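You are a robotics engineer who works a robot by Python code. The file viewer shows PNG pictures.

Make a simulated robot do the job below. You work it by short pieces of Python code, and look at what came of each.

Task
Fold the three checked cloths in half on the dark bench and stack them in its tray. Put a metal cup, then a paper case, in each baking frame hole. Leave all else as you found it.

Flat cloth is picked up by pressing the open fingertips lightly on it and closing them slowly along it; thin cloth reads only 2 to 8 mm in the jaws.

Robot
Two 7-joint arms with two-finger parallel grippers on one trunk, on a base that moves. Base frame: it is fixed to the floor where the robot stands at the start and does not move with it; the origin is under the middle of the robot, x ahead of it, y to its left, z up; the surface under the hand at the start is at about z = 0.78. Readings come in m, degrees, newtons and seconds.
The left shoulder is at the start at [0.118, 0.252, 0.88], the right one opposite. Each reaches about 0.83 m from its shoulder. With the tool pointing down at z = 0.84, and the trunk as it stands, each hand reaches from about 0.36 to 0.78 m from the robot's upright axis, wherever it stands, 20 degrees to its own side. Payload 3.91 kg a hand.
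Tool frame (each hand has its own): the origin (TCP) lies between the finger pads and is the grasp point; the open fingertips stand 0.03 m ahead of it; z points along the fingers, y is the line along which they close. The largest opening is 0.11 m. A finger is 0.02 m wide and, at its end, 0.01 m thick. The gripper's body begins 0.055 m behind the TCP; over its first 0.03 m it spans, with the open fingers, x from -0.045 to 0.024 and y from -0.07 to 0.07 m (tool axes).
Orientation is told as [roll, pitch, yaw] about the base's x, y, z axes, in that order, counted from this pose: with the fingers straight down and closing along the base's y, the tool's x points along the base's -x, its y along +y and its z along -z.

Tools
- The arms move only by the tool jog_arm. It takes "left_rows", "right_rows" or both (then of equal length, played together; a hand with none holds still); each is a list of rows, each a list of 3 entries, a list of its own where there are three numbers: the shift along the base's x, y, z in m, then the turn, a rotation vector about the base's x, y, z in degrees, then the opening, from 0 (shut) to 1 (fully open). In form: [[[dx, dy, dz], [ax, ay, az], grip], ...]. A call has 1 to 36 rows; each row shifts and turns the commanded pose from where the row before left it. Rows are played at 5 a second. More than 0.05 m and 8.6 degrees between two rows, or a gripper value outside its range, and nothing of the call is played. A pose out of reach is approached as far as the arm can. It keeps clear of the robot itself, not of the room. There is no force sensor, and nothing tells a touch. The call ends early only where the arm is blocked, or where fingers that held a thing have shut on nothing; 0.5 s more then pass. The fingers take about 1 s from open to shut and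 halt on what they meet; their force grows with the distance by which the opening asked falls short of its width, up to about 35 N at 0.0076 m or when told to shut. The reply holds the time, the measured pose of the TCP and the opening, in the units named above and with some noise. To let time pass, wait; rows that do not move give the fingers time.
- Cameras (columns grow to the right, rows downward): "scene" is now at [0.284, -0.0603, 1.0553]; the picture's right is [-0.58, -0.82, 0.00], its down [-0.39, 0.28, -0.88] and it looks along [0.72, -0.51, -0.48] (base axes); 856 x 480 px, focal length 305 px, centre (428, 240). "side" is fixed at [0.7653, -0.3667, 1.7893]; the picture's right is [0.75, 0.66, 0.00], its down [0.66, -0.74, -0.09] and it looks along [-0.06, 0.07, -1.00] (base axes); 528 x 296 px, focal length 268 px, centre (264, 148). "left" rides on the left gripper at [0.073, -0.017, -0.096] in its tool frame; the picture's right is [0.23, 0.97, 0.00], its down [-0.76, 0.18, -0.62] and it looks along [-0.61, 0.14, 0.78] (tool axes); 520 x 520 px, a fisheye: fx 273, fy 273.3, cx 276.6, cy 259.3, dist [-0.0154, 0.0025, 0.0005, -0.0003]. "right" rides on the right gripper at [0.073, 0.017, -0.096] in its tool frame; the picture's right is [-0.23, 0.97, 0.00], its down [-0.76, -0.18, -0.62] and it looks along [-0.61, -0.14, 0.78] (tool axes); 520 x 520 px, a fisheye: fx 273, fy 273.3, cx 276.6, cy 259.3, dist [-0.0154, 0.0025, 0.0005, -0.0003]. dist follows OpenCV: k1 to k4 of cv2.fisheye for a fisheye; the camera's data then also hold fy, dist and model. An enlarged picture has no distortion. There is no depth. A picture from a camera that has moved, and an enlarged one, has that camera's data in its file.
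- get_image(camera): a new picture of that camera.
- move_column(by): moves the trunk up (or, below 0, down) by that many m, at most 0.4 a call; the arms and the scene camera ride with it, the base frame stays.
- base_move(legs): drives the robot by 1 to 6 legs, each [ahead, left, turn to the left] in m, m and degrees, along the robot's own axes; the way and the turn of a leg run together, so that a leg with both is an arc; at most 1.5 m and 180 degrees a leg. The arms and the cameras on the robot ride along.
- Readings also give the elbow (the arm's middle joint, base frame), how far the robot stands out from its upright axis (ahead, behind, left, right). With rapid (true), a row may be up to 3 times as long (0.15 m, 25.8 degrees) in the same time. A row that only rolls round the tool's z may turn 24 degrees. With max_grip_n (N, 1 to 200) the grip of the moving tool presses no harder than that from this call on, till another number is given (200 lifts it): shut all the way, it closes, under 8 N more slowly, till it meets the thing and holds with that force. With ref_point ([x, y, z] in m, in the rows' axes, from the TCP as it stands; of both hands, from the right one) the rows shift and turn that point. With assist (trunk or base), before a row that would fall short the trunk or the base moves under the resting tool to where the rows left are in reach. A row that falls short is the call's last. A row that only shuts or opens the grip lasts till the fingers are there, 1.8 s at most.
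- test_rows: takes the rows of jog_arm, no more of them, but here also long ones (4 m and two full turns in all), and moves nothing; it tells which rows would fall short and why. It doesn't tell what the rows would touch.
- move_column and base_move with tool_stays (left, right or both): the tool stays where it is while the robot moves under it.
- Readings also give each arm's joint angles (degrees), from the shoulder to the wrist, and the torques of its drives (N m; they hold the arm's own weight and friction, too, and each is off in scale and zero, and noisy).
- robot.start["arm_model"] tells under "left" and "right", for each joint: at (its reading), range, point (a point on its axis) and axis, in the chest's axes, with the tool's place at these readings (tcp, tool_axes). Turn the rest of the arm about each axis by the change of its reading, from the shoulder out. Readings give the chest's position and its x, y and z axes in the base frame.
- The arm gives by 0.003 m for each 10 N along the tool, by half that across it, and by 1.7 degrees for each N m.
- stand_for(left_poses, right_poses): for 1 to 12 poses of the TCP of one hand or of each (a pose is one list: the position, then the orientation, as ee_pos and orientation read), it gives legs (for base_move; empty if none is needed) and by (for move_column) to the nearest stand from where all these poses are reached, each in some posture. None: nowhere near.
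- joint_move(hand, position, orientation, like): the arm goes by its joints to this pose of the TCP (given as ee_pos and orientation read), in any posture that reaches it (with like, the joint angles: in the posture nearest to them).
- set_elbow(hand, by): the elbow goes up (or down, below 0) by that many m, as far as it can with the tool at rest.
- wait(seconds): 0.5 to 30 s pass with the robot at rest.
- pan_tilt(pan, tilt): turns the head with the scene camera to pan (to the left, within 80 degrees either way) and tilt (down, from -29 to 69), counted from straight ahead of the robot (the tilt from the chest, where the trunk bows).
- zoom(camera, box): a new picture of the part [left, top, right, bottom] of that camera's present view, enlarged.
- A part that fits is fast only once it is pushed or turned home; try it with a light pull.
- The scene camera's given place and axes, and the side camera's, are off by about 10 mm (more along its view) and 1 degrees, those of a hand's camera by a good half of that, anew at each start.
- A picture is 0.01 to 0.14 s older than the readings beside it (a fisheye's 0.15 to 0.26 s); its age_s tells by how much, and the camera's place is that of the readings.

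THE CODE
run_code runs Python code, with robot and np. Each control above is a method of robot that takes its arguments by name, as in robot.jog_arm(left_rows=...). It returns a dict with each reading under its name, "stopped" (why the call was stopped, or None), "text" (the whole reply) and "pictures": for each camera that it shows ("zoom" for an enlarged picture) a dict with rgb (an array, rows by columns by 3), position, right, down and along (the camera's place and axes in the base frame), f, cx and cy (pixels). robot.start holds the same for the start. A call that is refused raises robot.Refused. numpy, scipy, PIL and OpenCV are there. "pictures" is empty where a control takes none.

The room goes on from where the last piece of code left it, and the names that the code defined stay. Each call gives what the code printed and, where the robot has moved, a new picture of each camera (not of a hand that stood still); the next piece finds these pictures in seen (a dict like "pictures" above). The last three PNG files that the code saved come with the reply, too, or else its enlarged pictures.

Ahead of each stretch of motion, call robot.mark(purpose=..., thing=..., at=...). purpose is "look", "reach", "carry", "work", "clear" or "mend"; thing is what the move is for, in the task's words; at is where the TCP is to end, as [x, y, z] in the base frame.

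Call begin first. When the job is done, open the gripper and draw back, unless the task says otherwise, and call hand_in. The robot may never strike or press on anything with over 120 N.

Request:
begin()

```text
The code runs in /workdir/runs/start0.
clock: 0.0
left_ee_pos: [0.4964, 0.0085, 1.0328]
left_orientation: [0.5, 0.1, 0.1]
left_opening: 0.11
left_joint angles: [168.1, 5.8, -79.2, 66.9, 119.9, -115.5, 71.5]
left_joint torques: [16.05, 0.82, 7.03, -2.51, -0.12, 0.16, -0.01]
left_elbow: [0.3849, 0.2559, 1.08]
right_ee_pos: [0.3001, -0.3963, 0.9996]
right_orientation: [0.3, -0.3, -0.1]
right_opening: 0.11
right_joint angles: [73.7, 131.2, 5.9, 116.7, 142.7, -105.2, 24.6]
right_joint torques: [1.32, 7.84, 4.43, -5.09, 0.0, 0.03, -0.04]
right_elbow: [0.0279, -0.5011, 1.084]
trunk travel left (down, up): [-0.144, 0.37]
robot x, y, heading: [-0.001, 0.0006, -0.1]
stands out: [0.54, 0.32, 0.33, 0.58]
chest position: [0.103, -0.0001, 0.8931]
chest axes: [[0.7395, 0.0, -0.6731], [0.0, 1.0, 0.0], [0.6731, 0.0, 0.7395]]
head pan, tilt: [-35.4, 28.6]
at 0 s; pictures: scene, right, left, side
```

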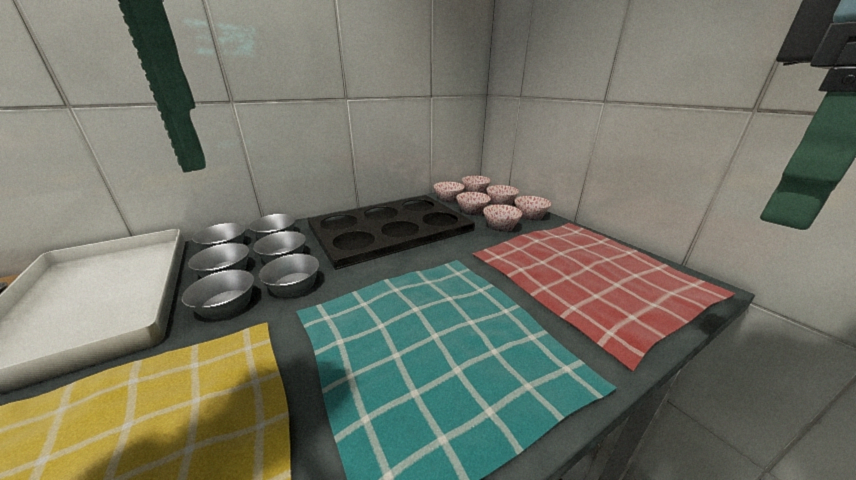

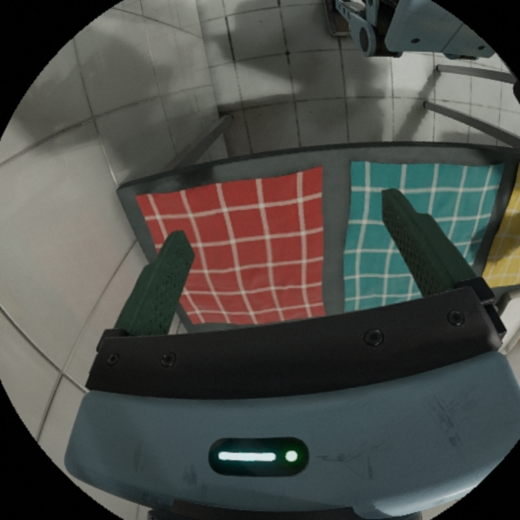

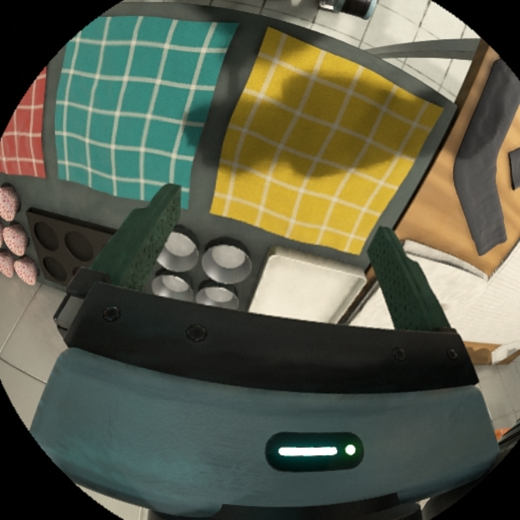

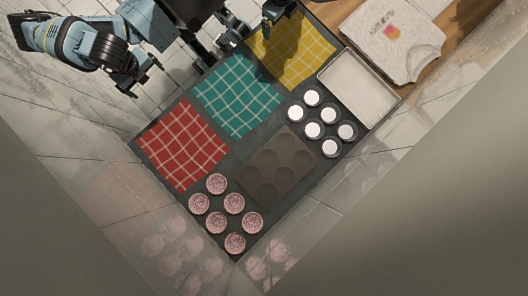

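```python
import json
print(robot.start.keys())
for k,v in robot.start['pictures'].items():
    print(k, {a:(b if a!='rgb' else b.shape) for a,b in v.items()})
print(robot.start['arm_model'])
z1=robot.zoom(camera='side', box=[120,0,420,270])
print(z1['text'])
z2=robot.zoom(camera='side', box=[180,70,380,270])
z3=robot.zoom(camera='scene', box=[160,140,580,350])
```

```text
dict_keys(['stopped', 'text', 'clock', 'left_ee_pos', 'left_orientation', 'left_opening', 'left_joint angles', 'left_joint torques', 'left_elbow', 'right_ee_pos', 'right_orientation', 'right_opening', 'right_joint angles', 'right_joint torques', 'right_elbow', 'trunk travel left (down, up)', 'robot x, y, heading', 'stands out', 'chest position', 'chest axes', 'head pan, tilt', 'pictures', 'arm_model'])
scene {'position': array([ 0.284 , -0.0603,  1.0553]), 'right': array([-0.5787, -0.8156,  0.    ]), 'down': array([-0.3907,  0.2772, -0.8778]), 'along': array([ 0.7159, -0.5079, -0.479 ]), 'f': 304.9, 'cx': 428.0, 'cy': 240.0, 'age_s': 0.099, 'rgb': (480, 856, 3)}
right {'position': array([ 0.2263, -0.3806,  1.0951]), 'right': array([0.2288, 0.9734, 0.0056]), 'down': array([ 0.7583, -0.1819,  0.6261]), 'along': array([ 0.6104, -0.139 , -0.7798]), 'f': 273.0, 'cx': 276.6, 'cy': 259.3, 'fy': 273.3, 'dist': array([-0.0154,  0.0025,  0.0005, -0.0003]), 'model': 'fisheye', 'age_s': 0.234, 'rgb': (520, 520, 3)}
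left {'position': array([ 0.4244, -0.0104,  1.1289]), 'right': array([-0.2297,  0.9732,  0.0092]), 'down': array([0.7625, 0.1741, 0.6231]), 'along': array([ 0.6048,  0.1502, -0.7821]), 'f': 273.0, 'cx': 276.6, 'cy': 259.3, 'fy': 273.3, 'dist': array([-0.0154,  0.0025,  0.0005, -0.0003]), 'model': 'fisheye', 'age_s': 0.224, 'rgb': (520, 520, 3)}
side {'position': array([ 0.7653, -0.3667,  1.7893]), 'right': array([0.747 , 0.6649, 0.    ]), 'down': array([ 0.6622, -0.744 , -0.0894]), 'along': array([-0.0594,  0.0668, -0.996 ]), 'f': 267.9, 'cx': 264.0, 'cy': 148.0, 'age_s': 0.103, 'rgb': (296, 528, 3)}
{'left': {'at': [168.14, 5.81, -79.19, 66.94, 119.93, -115.48, 71.47], 'range': [[-66.0, 170.0], [-23.0, 147.0], [-147.0, 147.0], [2.0, 144.0], [-164.0, 164.0], [-115.0, 115.0], [-172.0, 172.0]], 'point': [[0.02, 0.182, 0.0], [0.02, 0.252, 0.0], [0.0404, 0.2621, 0.0972], [0.0831, 0.2564, 0.3281], [0.0838, 0.1862, 0.4032], [0.0692, 0.0067, 0.509], [0.1061, 0.0072, 0.4682]], 'axis': [[0.0, -1.0, 0.0], [-0.9787, 0.0, 0.2055], [-0.2044, -0.1013, -0.9736], [0.9652, -0.1867, -0.1832], [0.0701, 0.8594, -0.5065], [-0.7, -0.3194, -0.6388], [-0.6717, -0.0092, 0.7407]], 'slides': [False, False, False, False, False, False, False], 'tcp': [0.1968, 0.0084, 0.3682], 'tool_axes': [[-0.7407, -0.0018, -0.6718], [-0.0075, 1.0, 0.0056], [0.6717, 0.0092, -0.7407]]}, 'right': {'at': [73.72, 131.17, 5.85, 116.72, 142.67, -105.21, 24.62], 'range': [[-66.0, 170.0], [-23.0, 147.0], [-147.0, 147.0], [2.0, 144.0], [-164.0, 164.0], [-115.0, 115.0], [-172.0, 172.0]], 'point': [[0.02, -0.182, 0.0], [0.02, -0.252, 0.0], [-0.0431, -0.3272, 0.0184], [-0.1841, -0.5005, 0.0907], [-0.1523, -0.4806, 0.1864], [-0.0547, -0.3974, 0.3513], [-0.0175, -0.3971, 0.3108]], 'axis': [[0.0, -1.0, 0.0], [-0.2804, 0.0, -0.9599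], [-0.6319, -0.7528, 0.1846], [-0.7474, 0.6548, 0.1121], [0.4674, 0.3984, 0.7892], [0.308, -0.9101, 0.2771], [0.6771, 0.0051, -0.7359]], 'slides': [False, False, False, False, False, False, False], 'tcp': [0.0739, -0.3964, 0.2114], 'tool_axes': [[-0.7359, 0.0026, -0.677], [-0.0015, 1.0, 0.0055], [0.6771, 0.0051, -0.7359]]}}
1.10 times; it has an f, cx and cy of its own
at 0 s; pictures: 002_zoom.png, 003_zoom.png, 004_zoom.png
```

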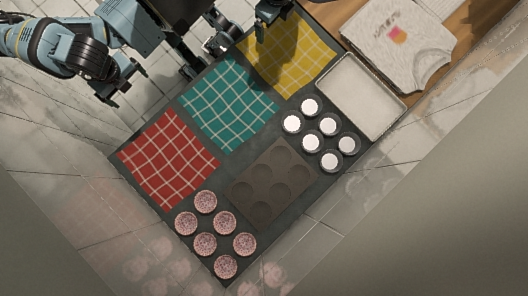

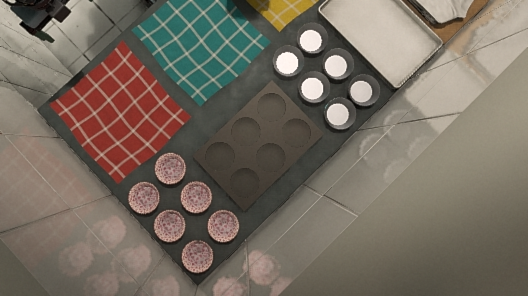

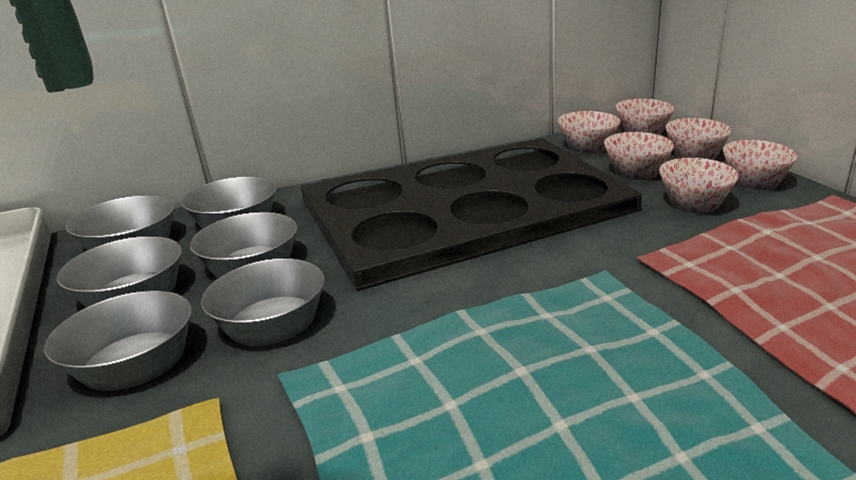

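```python
import cv2
from PIL import Image, ImageDraw
def ray(P,u,v):
    if P.get('model')=='fisheye':
        K=np.array([[P['f'],0,P['cx']],[0,P['fy'],P['cy']],[0,0,1.]])
        x=(u-P['cx'])/P['f']; y=(v-P['cy'])/P['fy']
        rd=np.hypot(x,y); k=P['dist']; th=rd
        for _ in range(20):
            th=rd/(1+k[0]*th**2+k[1]*th**4+k[2]*th**6+k[3]*th**8)
        s=np.sin(th)/max(rd,1e-9)
        d=x*s*P['right']+y*s*P['down']+np.cos(th)*P['along']
    else:
        d=(u-P['cx'])/P['f']*P['right']+(v-P['cy'])/P.get('fy',P['f'])*P['down']+P['along']
    return d/np.linalg.norm(d)
def onz(P,u,v,z):
    d=ray(P,u,v); t=(z-P['position'][2])/d[2]; return P['position']+t*d
def proj(P,X):
    X=np.asarray(X,float); D=X-P['position']
    x=D@P['right']; y=D@P['down']; z=D@P['along']
    if P.get('model')=='fisheye':
        r=np.hypot(x,y); th=np.arctan2(r,z); k=P['dist']
        td=th*(1+k[0]*th**2+k[1]*th**4+k[2]*th**6+k[3]*th**8)
        s=td/np.maximum(r,1e-9)
        return np.stack([P['cx']+P['f']*x*s,P['cy']+P['fy']*y*s],-1)
    zz=np.where(z>1e-3,z,np.nan)
    return np.stack([P['cx']+P['f']*x/zz,P['cy']+P.get('fy',P['f'])*y/zz],-1)
def ortho(P,z,xr,yr,res=0.001,grid=0.05):
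    # picture: up=+x, right=-y
    xs=np.arange(xr[1],xr[0],-res); ys=np.arange(yr[1],yr[0],-res)
    X,Y=np.meshgrid(xs,ys,indexing='ij')
    uv=np.nan_to_num(proj(P,np.stack([X,Y,np.full_like(X,z)],-1)),nan=-10).astype(np.float32)
    im=cv2.remap(np.ascontiguousarray(P['rgb']),uv[...,0],uv[...,1],cv2.INTER_CUBIC)
    if grid: im=addgrid(im,xr,yr,res,grid)
    return im
def addgrid(im,xr,yr,res,grid):
    im=im.copy(); o=im.copy()
    for x in np.arange(np.ceil(xr[0]/grid)*grid,xr[1],grid):
        r=int(round((xr[1]-x)/res)); cv2.line(o,(0,r),(im.shape[1],r),(255,255,255),1)
    for y in np.arange(np.ceil(yr[0]/grid)*grid,yr[1],grid):
        c=int(round((yr[1]-y)/res)); cv2.line(o,(c,0),(c,im.shape[0]),(255,255,255),1)
    im=cv2.addWeighted(o,0.3,im,0.7,0)
    for x in np.arange(np.ceil(xr[0]/grid)*grid,xr[1],grid):
        r=int(round((xr[1]-x)/res)); cv2.putText(im,'%.2f'%x,(2,r-2),cv2.FONT_HERSHEY_SIMPLEX,0.4,(0,255,0),1)
    for y in np.arange(np.ceil(yr[0]/grid)*grid,yr[1],grid):
        c=int(round((yr[1]-y)/res)); cv2.putText(im,'%.2f'%y,(c+1,12),cv2.FONT_HERSHEY_SIMPLEX,0.38,(0,255,0),1)
    return im
def save(im,n): Image.fromarray(im).save(n)
def Z(cam,box): return robot.zoom(camera=cam,box=box)['pictures']['zoom']
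def mosaic(Ps,z,xr,yr,res=0.001,grid=0.05):
    xs=np.arange(xr[1],xr[0],-res); ys=np.arange(yr[1],yr[0],-res)
    X,Y=np.meshgrid(xs,ys,indexing='ij'); W=np.stack([X,Y,np.full_like(X,z)],-1)
    acc=np.zeros(X.shape+(3,)); w=np.zeros(X.shape)
    for P in Ps:
        uv=np.nan_to_num(proj(P,W),nan=-10).astype(np.float32)
        h,wd=P['rgb'].shape[:2]
        m=np.clip(np.minimum(np.minimum(uv[...,0],wd-1-uv[...,0]),np.minimum(uv[...,1],h-1-uv[...,1])),0,20)
        im=cv2.remap(np.ascontiguousarray(P['rgb']),uv[...,0],uv[...,1],cv2.INTER_LINEAR)
        acc+=im*m[...,None]; w+=m
    im=(acc/np.maximum(w,1e-6)[...,None]).astype(np.uint8)
    return addgrid(im,xr,yr,res,grid) if grid else im
S0=robot.start['pictures']
def sidetiles():
    Ps=[]
    for (l,t) in [(200,0),(300,0),(130,65),(230,65),(320,65),(130,130),(230,130),(170,195)]:
        Ps.append(Z('side',[l,t,l+132,t+74]))
    return Ps
ST0=sidetiles()
print({a:(b if a!='rgb' else b.shape) for a,b in ST0[0].items()})
xr=(0.25,1.0); yr=(-0.75,0.3)
save(mosaic(ST0,0.78,xr,yr),'a_side.png')
save(ortho(S0['scene'],0.78,xr,yr),'b_scene.png')
save(ortho(S0['left'],0.78,xr,yr),'c_left.png')
```

```text
{'position': array([ 0.7653, -0.3667,  1.7893]), 'right': array([0.747 , 0.6649, 0.    ]), 'down': array([ 0.6622, -0.744 , -0.0894]), 'along': array([-0.0594,  0.0668, -0.996 ]), 'f': 1071.6, 'cx': 256.0, 'cy': 592.0, 'age_s': 0.103, 'rgb': (296, 528, 3)}
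at 0 s; pictures: a_side.png, b_scene.png, c_left.png
```

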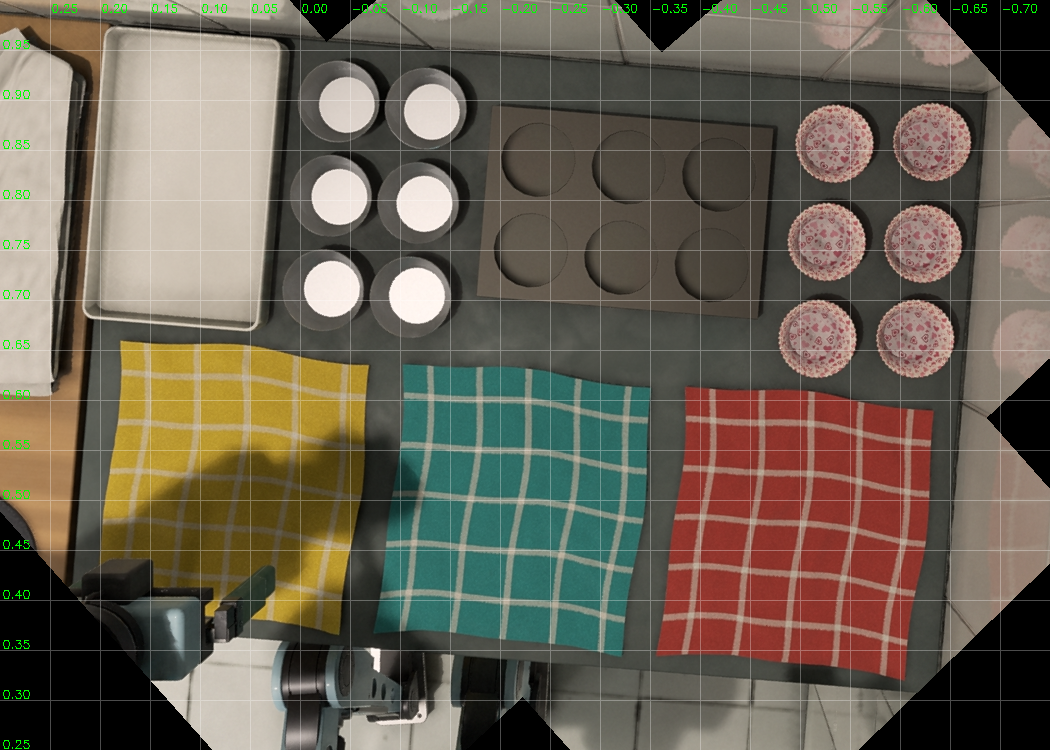

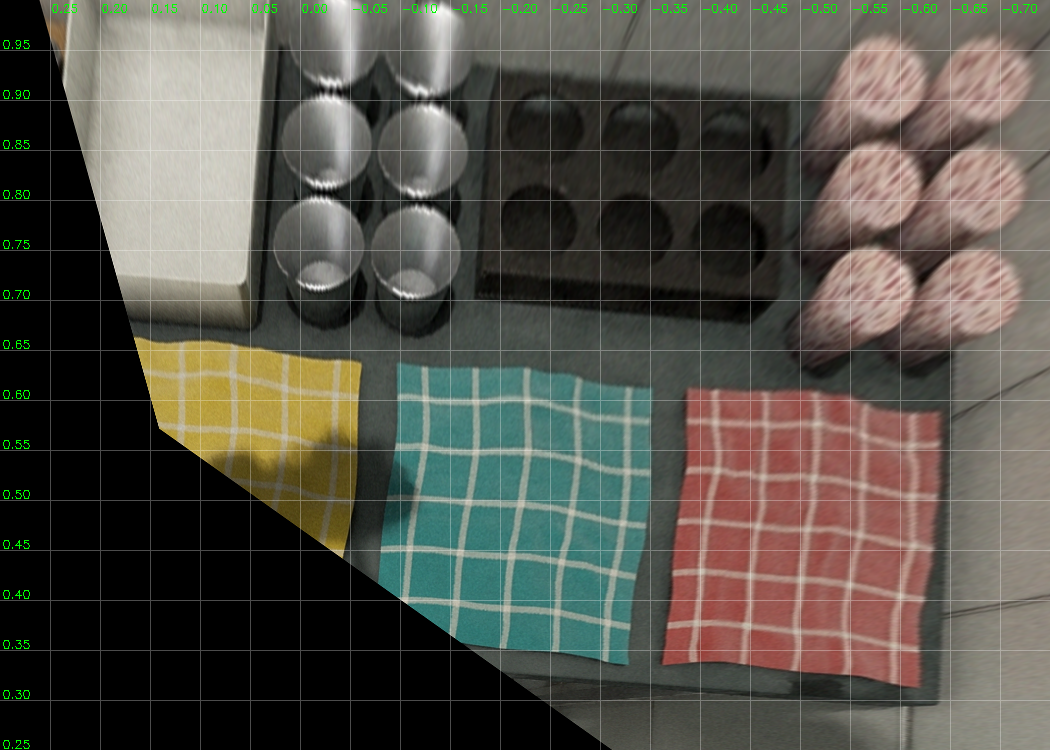

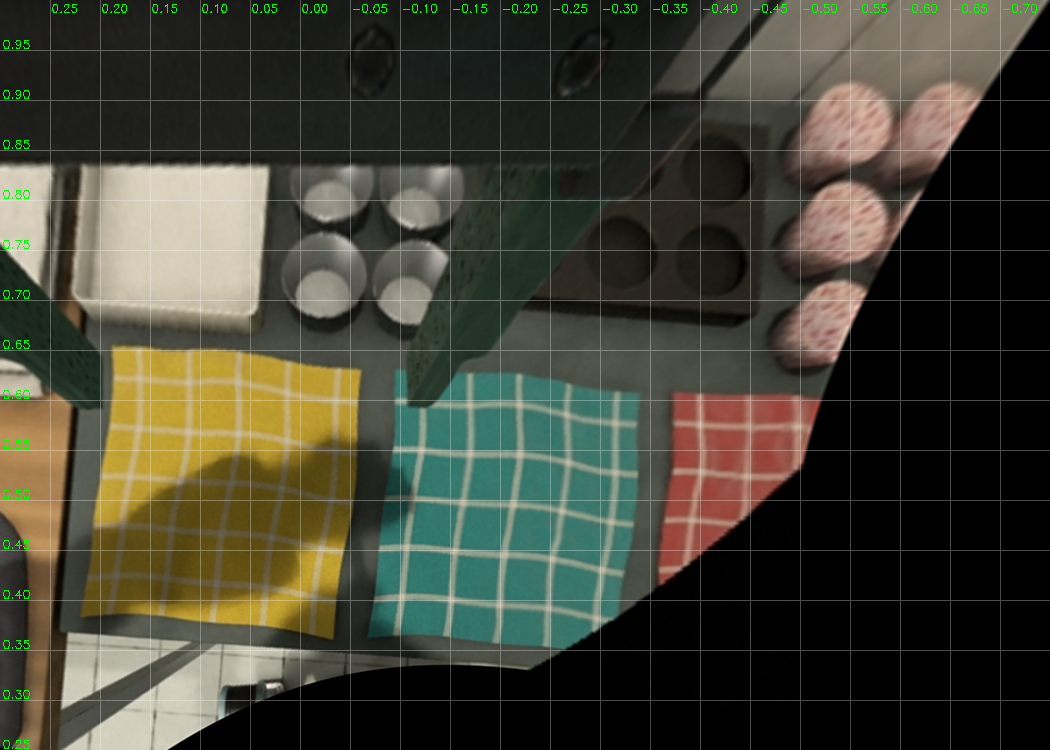

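```python
SC0=[Z('scene',b) for b in ([0,200,428,440],[214,240,642,480],[400,160,828,400],[160,150,460,318],[380,150,600,273])]
L0=Z('left',[40,0,460,330]); R0=Z('right',[110,110,520,340])
for P in (L0,R0): print({a:(b if a!='rgb' else b.shape) for a,b in P.items()})
save(ortho(S0['right'],0.78,xr,yr),'a_right.png')
save(Z('side',[0,0,300,168])['rgb'],'b.png')
save(Z('right',[200,0,520,200])['rgb'],'c.png')
```

```text
{'position': array([ 0.4244, -0.0104,  1.1289]), 'right': array([-0.2297,  0.9732,  0.0092]), 'down': array([0.7625, 0.1741, 0.6231]), 'along': array([ 0.6048,  0.1502, -0.7821]), 'f': 121.2, 'cx': 259.8, 'cy': 259.8, 'age_s': 0.224, 'rgb': (520, 520, 3)}
{'position': array([ 0.2263, -0.3806,  1.0951]), 'right': array([0.2288, 0.9734, 0.0056]), 'down': array([ 0.7583, -0.1819,  0.6261]), 'along': array([ 0.6104, -0.139 , -0.7798]), 'f': 223.0, 'cx': 180.2, 'cy': 314.8, 'age_s': 0.234, 'rgb': (520, 520, 3)}
at 0 s; pictures: a_right.png, b.png, c.png
```

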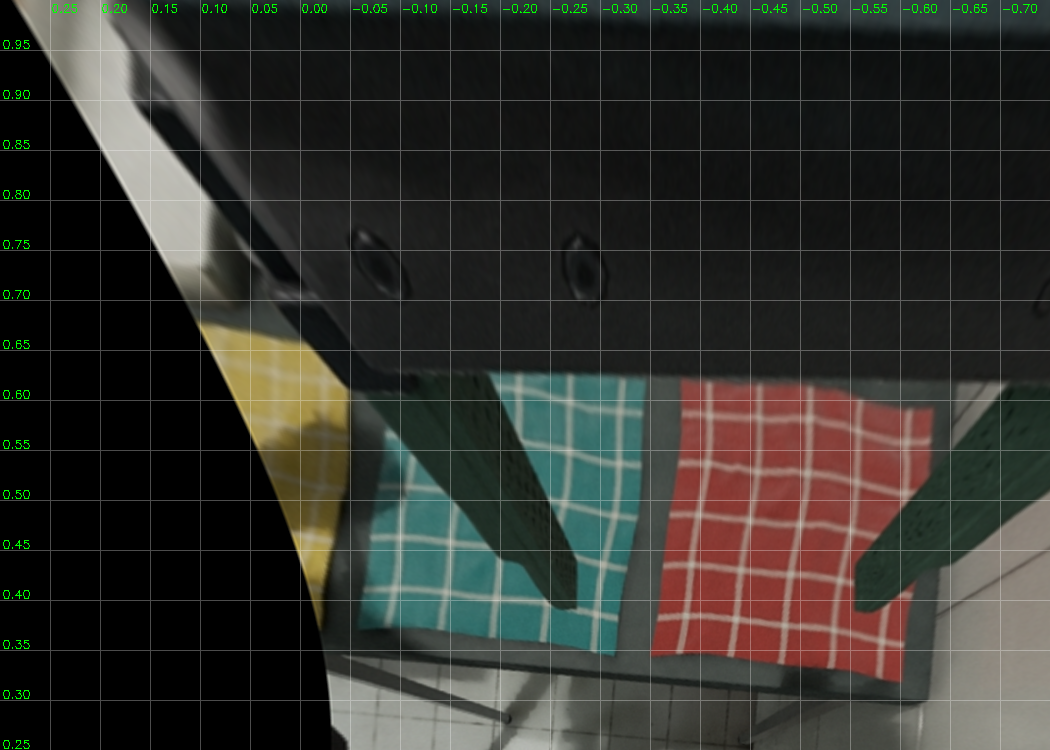

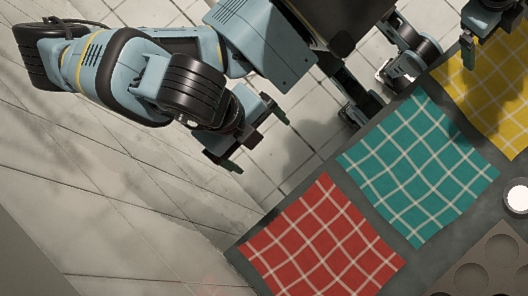

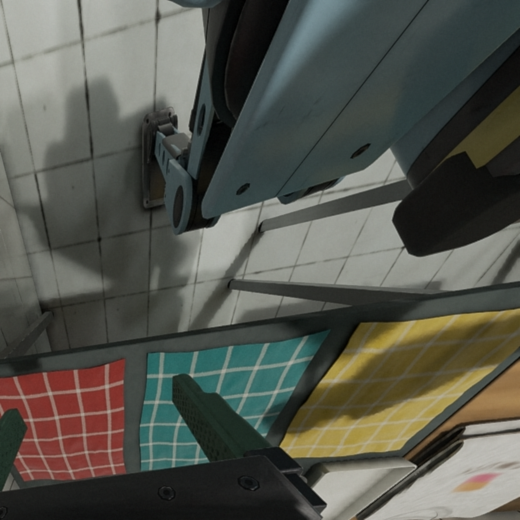

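```python
from scipy.optimize import least_squares
from scipy.spatial.transform import Rotation as Rot
from scipy import ndimage as ndi
res=0.001
def w2p(x,y): return ((yr[1]-y)/res,(xr[1]-x)/res)
def p2w(c,r): return (xr[1]-r*res, yr[1]-c*res)
O={'side':mosaic(ST0,0.78,xr,yr,grid=0),'scene':mosaic(SC0[:3],0.78,xr,yr,grid=0),'left':ortho(S0['left'],0.78,xr,yr,grid=0),'right':ortho(S0['right'],0.78,xr,yr,grid=0)}
def feat(im):
    g=im.astype(np.float32).min(2)/(ndi.gaussian_filter(im.astype(np.float32).max(2),6)+10)
    return (ndi.gaussian_filter(g,1.5)-ndi.gaussian_filter(g,8)).astype(np.float32)
F={k:feat(v) for k,v in O.items()}
# crossings in side map
f=F['side']; resp=np.minimum(ndi.uniform_filter(f,(25,3)),ndi.uniform_filter(f,(3,25)))
resp=ndi.gaussian_filter(resp,1.5)
mx=(resp==ndi.maximum_filter(resp,31))&(resp>0.04)
pts=[(c,r) for r,c in zip(*np.nonzero(mx)) if 345<r<660 and 100<c<925]
obs=[]; vis=O['side'].copy()
for i,(c,r) in enumerate(pts):
    T=f[r-16:r+17,c-16:c+17]; o={'side':(c,r)}
    for k in ('scene','left','right'):
        W=F[k][r-38:r+39,c-38:c+39]
        m=cv2.matchTemplate(W,T,cv2.TM_CCOEFF_NORMED); _,v,_,(a,b)=cv2.minMaxLoc(m)
        if v>0.75 and 0<a<44 and 0<b<44:
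            da=0.5*(m[b,a-1]-m[b,a+1])/(m[b,a-1]-2*m[b,a]+m[b,a+1]); db=0.5*(m[b-1,a]-m[b+1,a])/(m[b-1,a]-2*m[b,a]+m[b+1,a])
            o[k]=(c+a+da-22,r+b+db-22)
    if len(o)>=2: obs.append(o); cv2.circle(vis,(int(c),int(r)),3+2*len(o),(255,0,255),1)
print(len(pts),len(obs),{k:sum(k in o for o in obs) for k in O})
cams=['side','scene','left','right']
rays=[]
for i,o in enumerate(obs):
    for k,(c,r) in o.items():
        x,y=p2w(c,r); d=np.array([x,y,0.78])-S0[k]['position']; rays.append((i,cams.index(k),d/np.linalg.norm(d)))
ri=np.array([r[0] for r in rays]); rc=np.array([r[1] for r in rays]); rd=np.array([r[2] for r in rays])
sig=np.array([[.008]*3+[np.radians(.7)]*3]*2+[[.004]*3+[np.radians(.45)]*3]*2); sig[0,2]=0.015
def hit(p):
    C=p[:24].reshape(4,6); z=p[24]
    pos=np.array([S0[k]['position'] for k in cams])+C[:,:3]
    d=Rot.from_rotvec(C[rc,3:]).apply(rd); t=(z-pos[rc,2])/d[:,2]
    return (pos[rc]+t[:,None]*d)[:,:2]
def fun(p):
    H=hit(p); M=np.array([H[ri==i].mean(0) for i in range(len(obs))])
    return np.r_[((H-M[ri])/0.0007).ravel(),(p[:24].reshape(4,6)/sig).ravel(),(p[24]-0.78)/0.01]
sol=least_squares(fun,np.r_[np.zeros(24),0.78],loss='soft_l1',x_scale=0.01)
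C=sol.x[:24].reshape(4,6); print('z',sol.x[24]); print(np.c_[C[:,:3]*1000,np.degrees(C[:,3:])].round(2))
print('rms mm',np.sqrt(np.mean(fun(sol.x)[:2*len(rays)]**2))*0.7)
cov=np.linalg.inv(sol.jac.T@sol.jac); print('sd z',np.sqrt(cov[24,24]))
save(vis,'a.png')
```

```text
120 102 {'side': 102, 'scene': 74, 'left': 72, 'right': 64}
z 1.0782752179637924
[[-3.7370e+02  1.4807e+02 -6.5094e+02 -3.0000e-02  7.0000e-02 -8.0000e-02]
 [ 7.9470e+01 -1.4036e+02  3.8840e+01 -2.0000e-01 -1.7000e-01 -1.6000e-01]
 [-5.2870e+01 -1.8749e+02 -2.9750e+01  1.0000e-02  3.0000e-02 -1.8000e-01]
 [ 1.3327e+02  1.6073e+02  1.5800e+00 -1.0000e-02  5.0000e-02  2.9000e-01]]
rms mm 0.14288918102517106
sd z 0.006805202570013495
at 0 s; pictures: a.png
```

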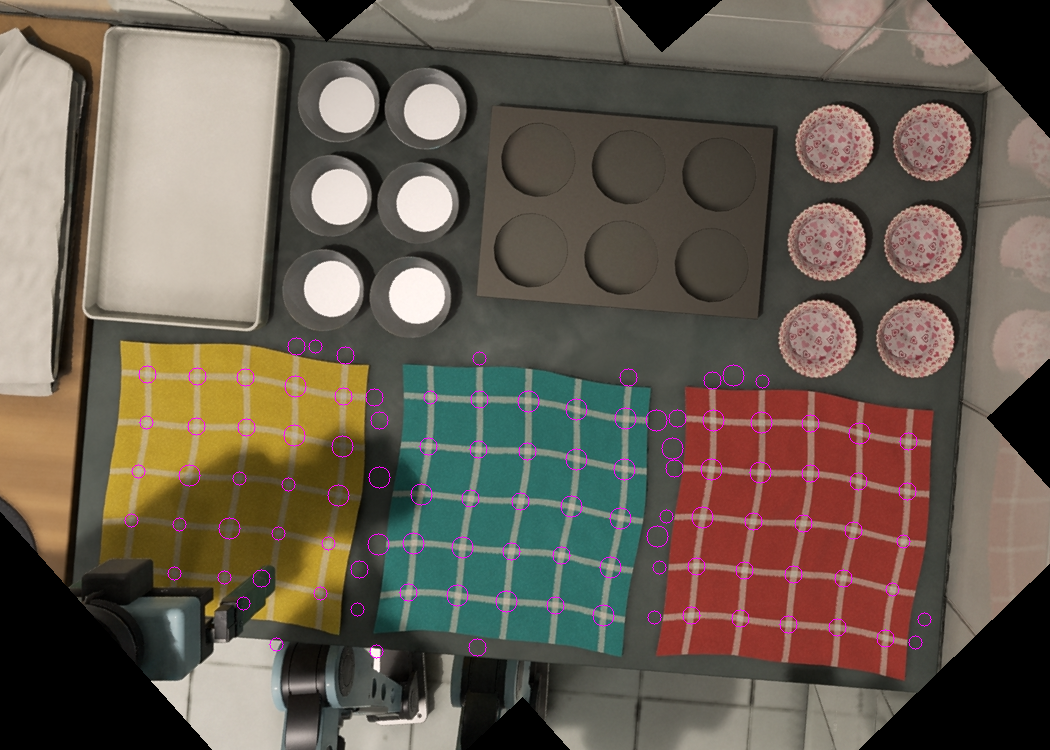

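```python
Hs=cv2.cvtColor(O['side'],cv2.COLOR_RGB2HSV)
sat=ndi.binary_erosion(ndi.binary_closing(Hs[...,1]>110,np.ones((15,15))),np.ones((15,15)))
obs=[o for o in obs if sat[int(o['side'][1]),int(o['side'][0])]]
rays=[]
for i,o in enumerate(obs):
    for k,(c,r) in o.items():
        x,y=p2w(c,r); d=np.array([x,y,0.78])-S0[k]['position']; rays.append((i,cams.index(k),d/np.linalg.norm(d)))
ri=np.array([r[0] for r in rays]); rc=np.array([r[1] for r in rays]); rd=np.array([r[2] for r in rays])
wt=np.ones(len(rays))
def fun(p):
    H=hit(p); M=np.array([H[ri==i].mean(0) for i in range(len(obs))])
    s=M.std(0).sum()/0.3
    return np.r_[((H-M[ri])*wt[:,None]/s/0.001).ravel(),(p[:24].reshape(4,6)/sig).ravel(),(p[24]-0.78)/0.01]
p=np.r_[np.zeros(24),0.78]
for it in range(4):
    sol=least_squares(fun,p,x_scale=0.01); p=sol.x
    H=hit(p); M=np.array([H[ri==i].mean(0) for i in range(len(obs))]); e=np.linalg.norm(H-M[ri],axis=1)
    wt=1/np.sqrt(1+(e/0.001)**2)
C=sol.x[:24].reshape(4,6); print(len(obs),'z',sol.x[24]); print(np.c_[C[:,:3]*1000,np.degrees(C[:,3:])].round(2))
print('median mm',np.median(e)*1000, e.max())
cov=np.linalg.inv(sol.jac.T@sol.jac); print('sd z',np.sqrt(cov[24,24]))
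def axes(P): return np.stack([P['right'],P['down'],P['along']],1)
CORR={}
for j,k in enumerate(cams):
    A=axes(S0[k]); CORR[k]=(A.T@C[j,:3],A.T@C[j,3:])
def fix(P,k):
    A=axes(P); dp,dr=CORR[k]; Q=dict(P); B=Rot.from_rotvec(A@dr).as_matrix()@A
    Q['position']=P['position']+A@dp; Q['right'],Q['down'],Q['along']=B.T
    return Q
ZB=sol.x[24]
save(mosaic([fix(P,'side') for P in ST0],ZB,xr,yr),'a_side.png')
save(Z('scene',[170,200,340,330])['rgb'],'b.png')
save(Z('scene',[420,160,570,244])['rgb'],'c.png')
```

```text
73 z 0.7825744811774191
[[-1.63 -0.43  4.41  0.18  0.1  -0.03]
 [ 6.35  1.32 -9.25 -0.55 -0.4  -0.36]
 [-1.83  0.12  3.24 -0.49 -0.36 -0.28]
 [ 0.64 -0.34 -1.66 -0.63  0.4   0.38]]
median mm 0.303764969854169 0.030602632474034424
sd z 0.004008779489626046
at 0 s; pictures: a_side.png, b.png, c.png
```

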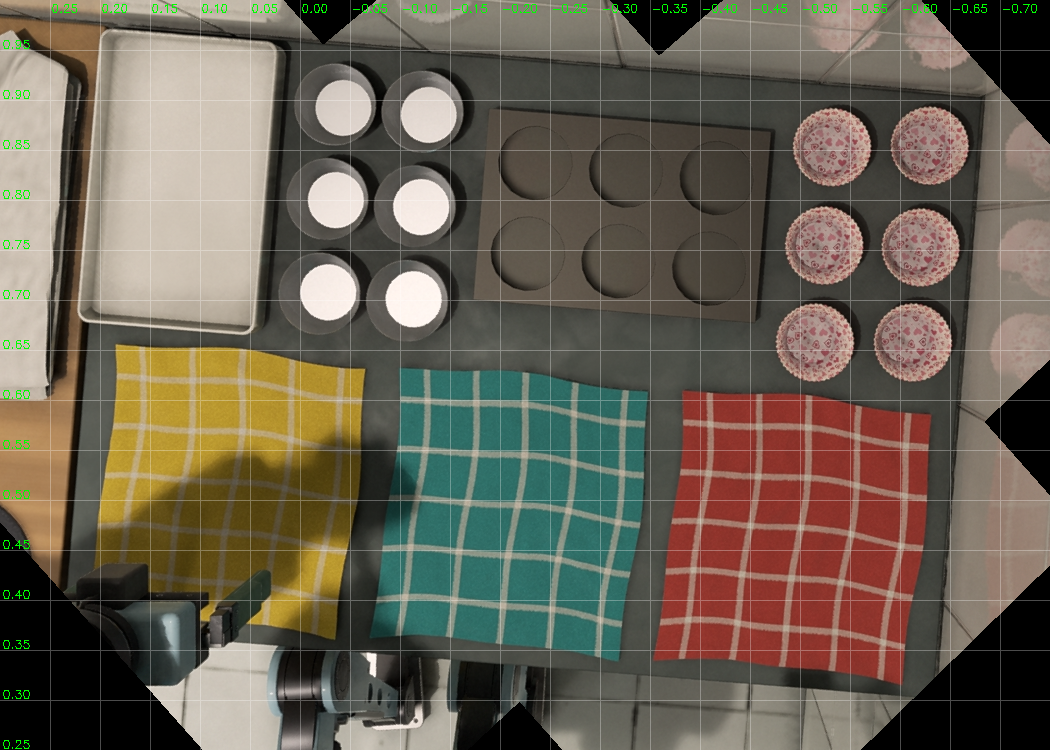

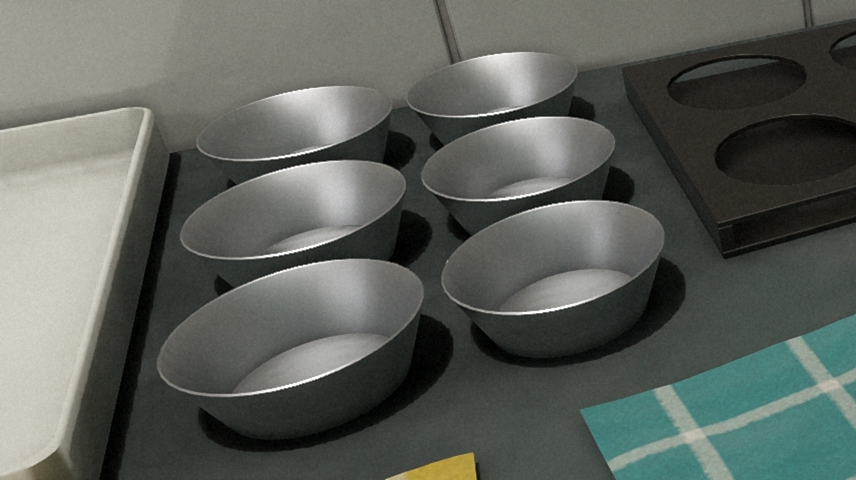

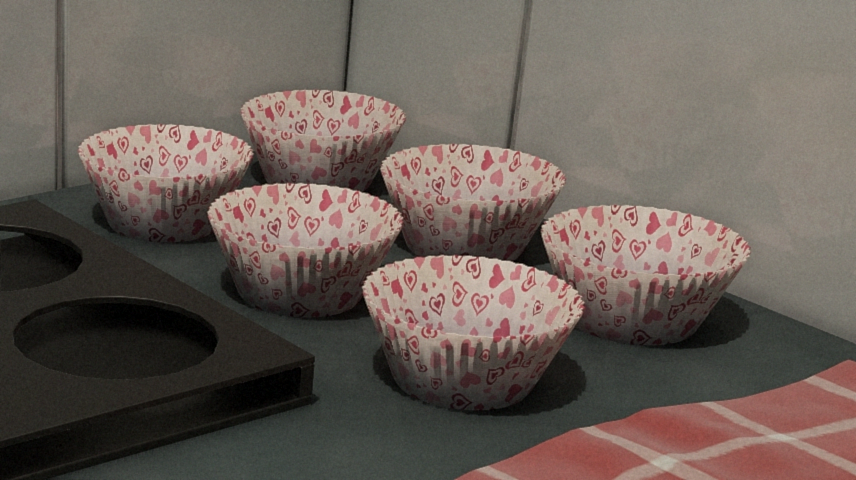

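```python
SIDE=fix(S0['side'],'side')
def sidept(c,r,z):
    x,y=p2w(c,r); d=np.array([x,y,ZB])-SIDE['position']; return SIDE['position']+d*(z-SIDE['position'][2])/d[2]
Pc=fix(Z('scene',[170,200,340,330]),'scene'); Pp=fix(Z('scene',[420,160,570,244]),'scene'); Pf=fix(Z('scene',[295,185,485,280]),'scene')
def circ(pts):
    pts=np.array(pts)[:,:2]; A=np.c_[2*pts,np.ones(len(pts))]; s=np.linalg.lstsq(A,(pts**2).sum(1),rcond=None)[0]
    return s[:2],np.sqrt(s[2]+s[:2]@s[:2])
for name,P,uv,cr in [('cupNL',Pc,[(158,360),(230,394),(330,377),(424,293),(350,259),(230,282)],(319,293)),
                     ('cupNR',Pc,[(442,279),(500,313),(600,298),(664,238),(590,201),(490,226)],(407,300)),
                     ('caseNL',Pp,[(363,287),(455,255),(540,269),(585,305),(490,340),(400,322)],(815,342)),
                     ('hole',Pp,[(13,332),(100,298),(190,312),(218,341),(140,378),(40,364)],(709,268))]:
    for z in (0.795,0.80,0.805,0.81,0.815,0.82):
        c,r=circ([onz(P,u,v,z) for u,v in uv]); print(name,z,c.round(4),round(r,4),sidept(*cr,z)[:2].round(4))
save(Pf['rgb'],'a.png')
save(mosaic([fix(P,'side') for P in ST0],0.808,(0.62,0.99),(-0.2,0.26),res=0.0005),'b.png')
save(mosaic([fix(P,'side') for P in ST0],0.81,(0.58,0.95),(-0.7,-0.15),res=0.0005),'c.png')
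```

```text
cupNL 0.795 [ 0.7282 -0.0252] 0.0428 [ 0.7077 -0.0233]
cupNL 0.8 [ 0.7195 -0.0259] 0.0419 [ 0.708 -0.025]
cupNL 0.805 [ 0.7108 -0.0266] 0.0411 [ 0.7083 -0.0267]
cupNL 0.81 [ 0.7021 -0.0272] 0.0402 [ 0.7085 -0.0284]
cupNL 0.815 [ 0.6934 -0.0279] 0.0394 [ 0.7088 -0.0302]
cupNL 0.82 [ 0.6846 -0.0286] 0.0385 [ 0.7091 -0.0319]
cupNR 0.795 [ 0.7188 -0.1151] 0.0413 [ 0.7008 -0.1102]
cupNR 0.8 [ 0.7103 -0.114 ] 0.0405 [ 0.7011 -0.1115]
cupNR 0.805 [ 0.7018 -0.1129] 0.0397 [ 0.7014 -0.1128]
cupNR 0.81 [ 0.6932 -0.1117] 0.0388 [ 0.7017 -0.1141]
cupNR 0.815 [ 0.6847 -0.1106] 0.038 [ 0.702  -0.1153]
cupNR 0.82 [ 0.6762 -0.1095] 0.0372 [ 0.7024 -0.1166]
caseNL 0.795 [ 0.686  -0.5413] 0.0408 [ 0.6593 -0.5132]
caseNL 0.8 [ 0.6781 -0.5317] 0.04 [ 0.6598 -0.5125]
caseNL 0.805 [ 0.6702 -0.5221] 0.0392 [ 0.6603 -0.5117]
caseNL 0.81 [ 0.6623 -0.5125] 0.0384 [ 0.6609 -0.511 ]
caseNL 0.815 [ 0.6545 -0.5029] 0.0376 [ 0.6614 -0.5103]
caseNL 0.82 [ 0.6466 -0.4933] 0.0368 [ 0.6619 -0.5095]
hole 0.795 [ 0.7333 -0.4089] 0.0357 [ 0.7324 -0.4085]
hole 0.8 [ 0.7245 -0.4019] 0.035 [ 0.7325 -0.4083]
hole 0.805 [ 0.7157 -0.3949] 0.0342 [ 0.7327 -0.4081]
hole 0.81 [ 0.7069 -0.3879] 0.0335 [ 0.7329 -0.4079]
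hole 0.815 [ 0.698 -0.381] 0.0328 [ 0.733  -0.4077]
hole 0.82 [ 0.6892 -0.374 ] 0.0321 [ 0.7332 -0.4075]
at 0 s; pictures: a.png, b.png, c.png
```

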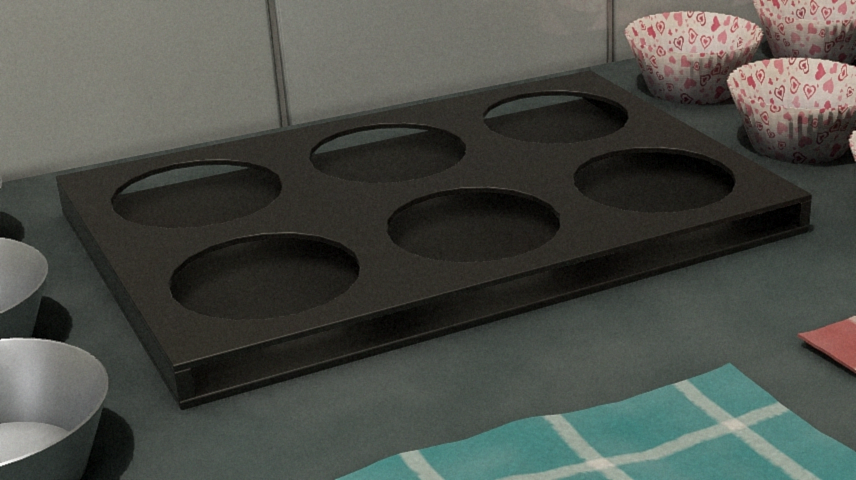

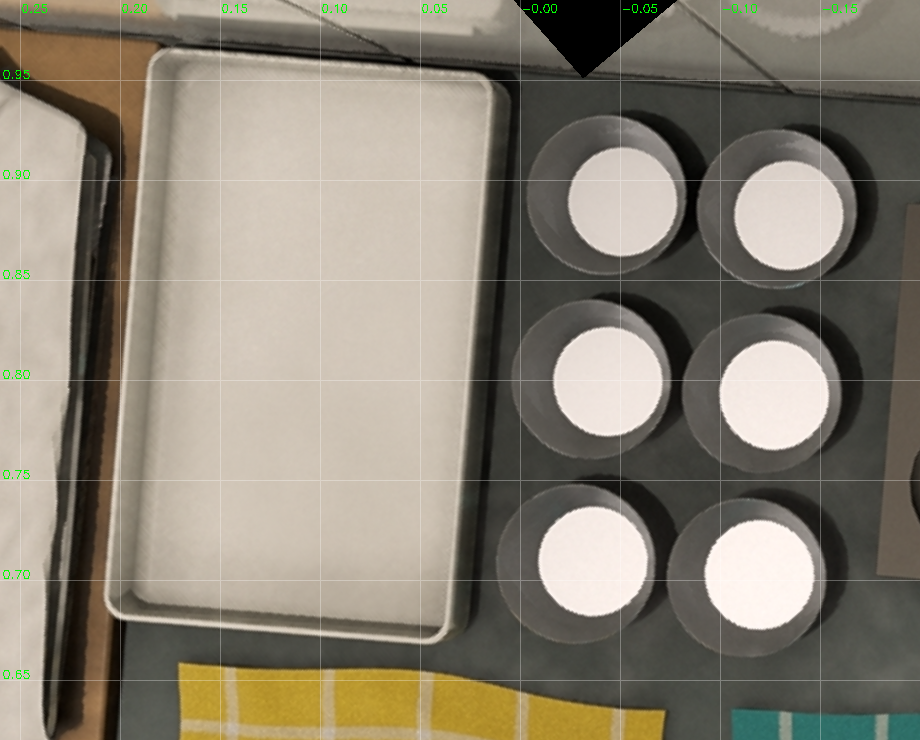

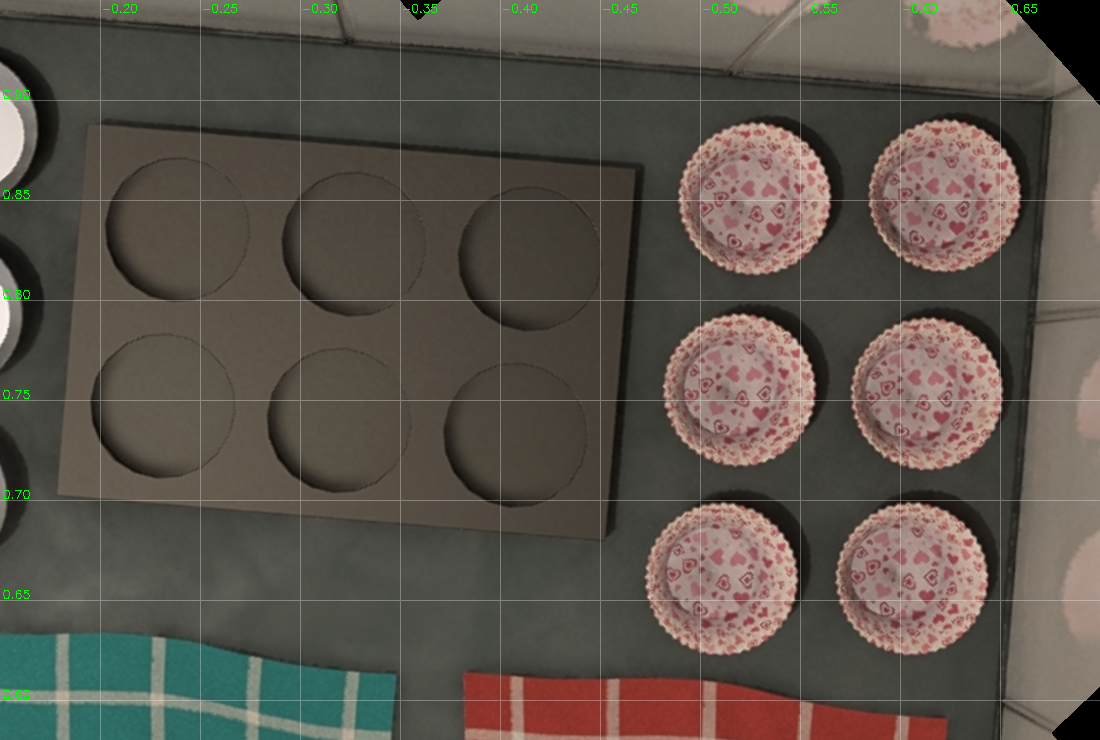

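```python
AM=robot.start['arm_model']
R0t=np.diag([-1.,1,-1])
def Rori(o): return Rot.from_euler('xyz',o,degrees=True).as_matrix()@R0t
def oriR(R): return Rot.from_matrix(R@R0t.T).as_euler('xyz',degrees=True)
def rod(a,t):
    K=np.array([[0,-a[2],a[1]],[a[2],0,-a[0]],[-a[1],a[0],0]]); return np.eye(3)+np.sin(t)*K+(1-np.cos(t))*K@K
MOD={h:dict(at=np.array(AM[h]['at']),pt=np.array(AM[h]['point']),ax=np.array([np.array(a)/np.linalg.norm(a) for a in AM[h]['axis']]),rng=np.array(AM[h]['range']),tcp=np.array(AM[h]['tcp']),TA=np.array(AM[h]['tool_axes']).T) for h in ('left','right')}
def chest_of(r): return np.array(r['chest position']),np.array(r['chest axes']).T
def fk(h,q,ch):
    m=MOD[h]; R=np.eye(3); t=np.zeros(3); P=[]; A=[]
    for i in range(7):
        P.append(R@m['pt'][i]+t); A.append(R@m['ax'][i])
        Ri=rod(m['ax'][i],np.radians(q[i]-m['at'][i])); t=t+R@(m['pt'][i]-Ri@m['pt'][i]); R=R@Ri
    cp,cR=ch
    return cp+cR@(R@m['tcp']+t), cR@R@m['TA'], cp+np.array(P)@cR.T, np.array(A)@cR.T
CH0=chest_of(robot.start)
for h in MOD:
    p,R,P,A=fk(h,robot.start[h+'_joint angles'],CH0); print(h,p.round(4),oriR(R).round(1),P.round(3).tolist())
def ik(h,p,R,ch,q0,it=60):
    m=MOD[h]; q=np.array(q0,float)
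    for _ in range(it):
        pp,RR,P,A=fk(h,q,ch); e=np.r_[p-pp,0.2*Rot.from_matrix(R@RR.T).as_rotvec()]
        if np.linalg.norm(e)<2e-4: break
        J=np.r_[np.cross(A,pp-P).T,0.2*A.T]; free=np.ones(7,bool)
        for _ in range(3):
            Jf=J*free; dq=Jf.T@np.linalg.solve(Jf@Jf.T+1e-4*np.eye(6),e)
            bad=((q>=m['rng'][:,1]-1e-6)&(dq>0))|((q<=m['rng'][:,0]+1e-6)&(dq<0))
            if not bad.any(): break
            free&=~bad
        dq=np.degrees(dq); dq*=min(1,15/max(np.abs(dq).max(),1e-9))
        q=np.clip(q+dq,m['rng'][:,0],m['rng'][:,1])
    return q,np.linalg.norm(e),P
def chest_at(x,y,hd,ch=CH0):
    Rz=rod([0,0,1],np.radians(hd)); return np.array([x,y,0])+Rz@ch[0],Rz@ch[1]
r=robot.test_rows(left_rows=[[[0.12,0.16,-0.222],[0,0,-5],0.5],[[0,-0.22,0],[0,0,0],0.5]],right_rows=[[[0.12,0.59,-0.19],[0,0,-5],0.5],[[0,-0.22,0],[0,0,0],0.5]])
print(r)
print(robot.stand_for(left_poses=[[0.915,0.06,0.83,0,-15,-5],[0.915,0.15,0.83,0,-15,-5]],right_poses=[[0.72,0.07,0.83,0,0,-5],[0.72,0.16,0.83,0,0,-5]]))
# legs of the furniture on the floor
Pl=fix(Z('right',[200,0,520,200]),'right')
for uv in [(231,285),(262,228),(50,316),(148,110),(148,208),(175,110)]: print(uv,onz(Pl,*uv,0).round(3))
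```

```text
left [0.4967 0.0084 1.0327] [0.5 0.1 0.2] [[0.118, 0.182, 0.88], [0.118, 0.252, 0.88], [0.198, 0.262, 0.938], [0.385, 0.256, 1.08], [0.437, 0.186, 1.135], [0.497, 0.007, 1.223], [0.497, 0.007, 1.168]]
right [ 0.3    -0.3963  0.9999] [ 0.3 -0.3 -0.1] [[0.118, -0.182, 0.88], [0.118, -0.252, 0.88], [0.084, -0.327, 0.936], [0.028, -0.5, 1.084], [0.116, -0.481, 1.134], [0.299, -0.397, 1.19], [0.299, -0.397, 1.135]]
{'stopped': None, 'text': 'right hand would fall short: row 1, 2 (row 1: joint 2 at its end (1 is at the shoulder); short by 0.315 m and 2.0 degrees; another posture of the arm reaches the last pose; with assist the robot looks for a place from which the rows are in reach)', 'right hand would fall short': 'row 1, 2 (row 1: joint 2 at its end (1 is at the shoulder); short by 0.315 m and 2.0 degrees; another posture of the arm reaches the last pose; with assist the robot looks for a place from which the rows are in reach)', 'pictures': {}}
{'stopped': None, 'text': 'legs: None\nby: None', 'legs': None, 'by': None, 'pictures': {}}
(231, 285) [0.412 0.209 0.   ]
(262, 228) [0.248 0.289 0.   ]
(50, 316) [ 0.349 -0.608  0.   ]
(148, 110) [-0.11  -0.126  0.   ]
(148, 208) [ 0.097 -0.135  0.   ]
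(175, 110) [-0.091 -0.046  0.   ]
at 0 s; pictures: scene, side, 029_zoom.png
```

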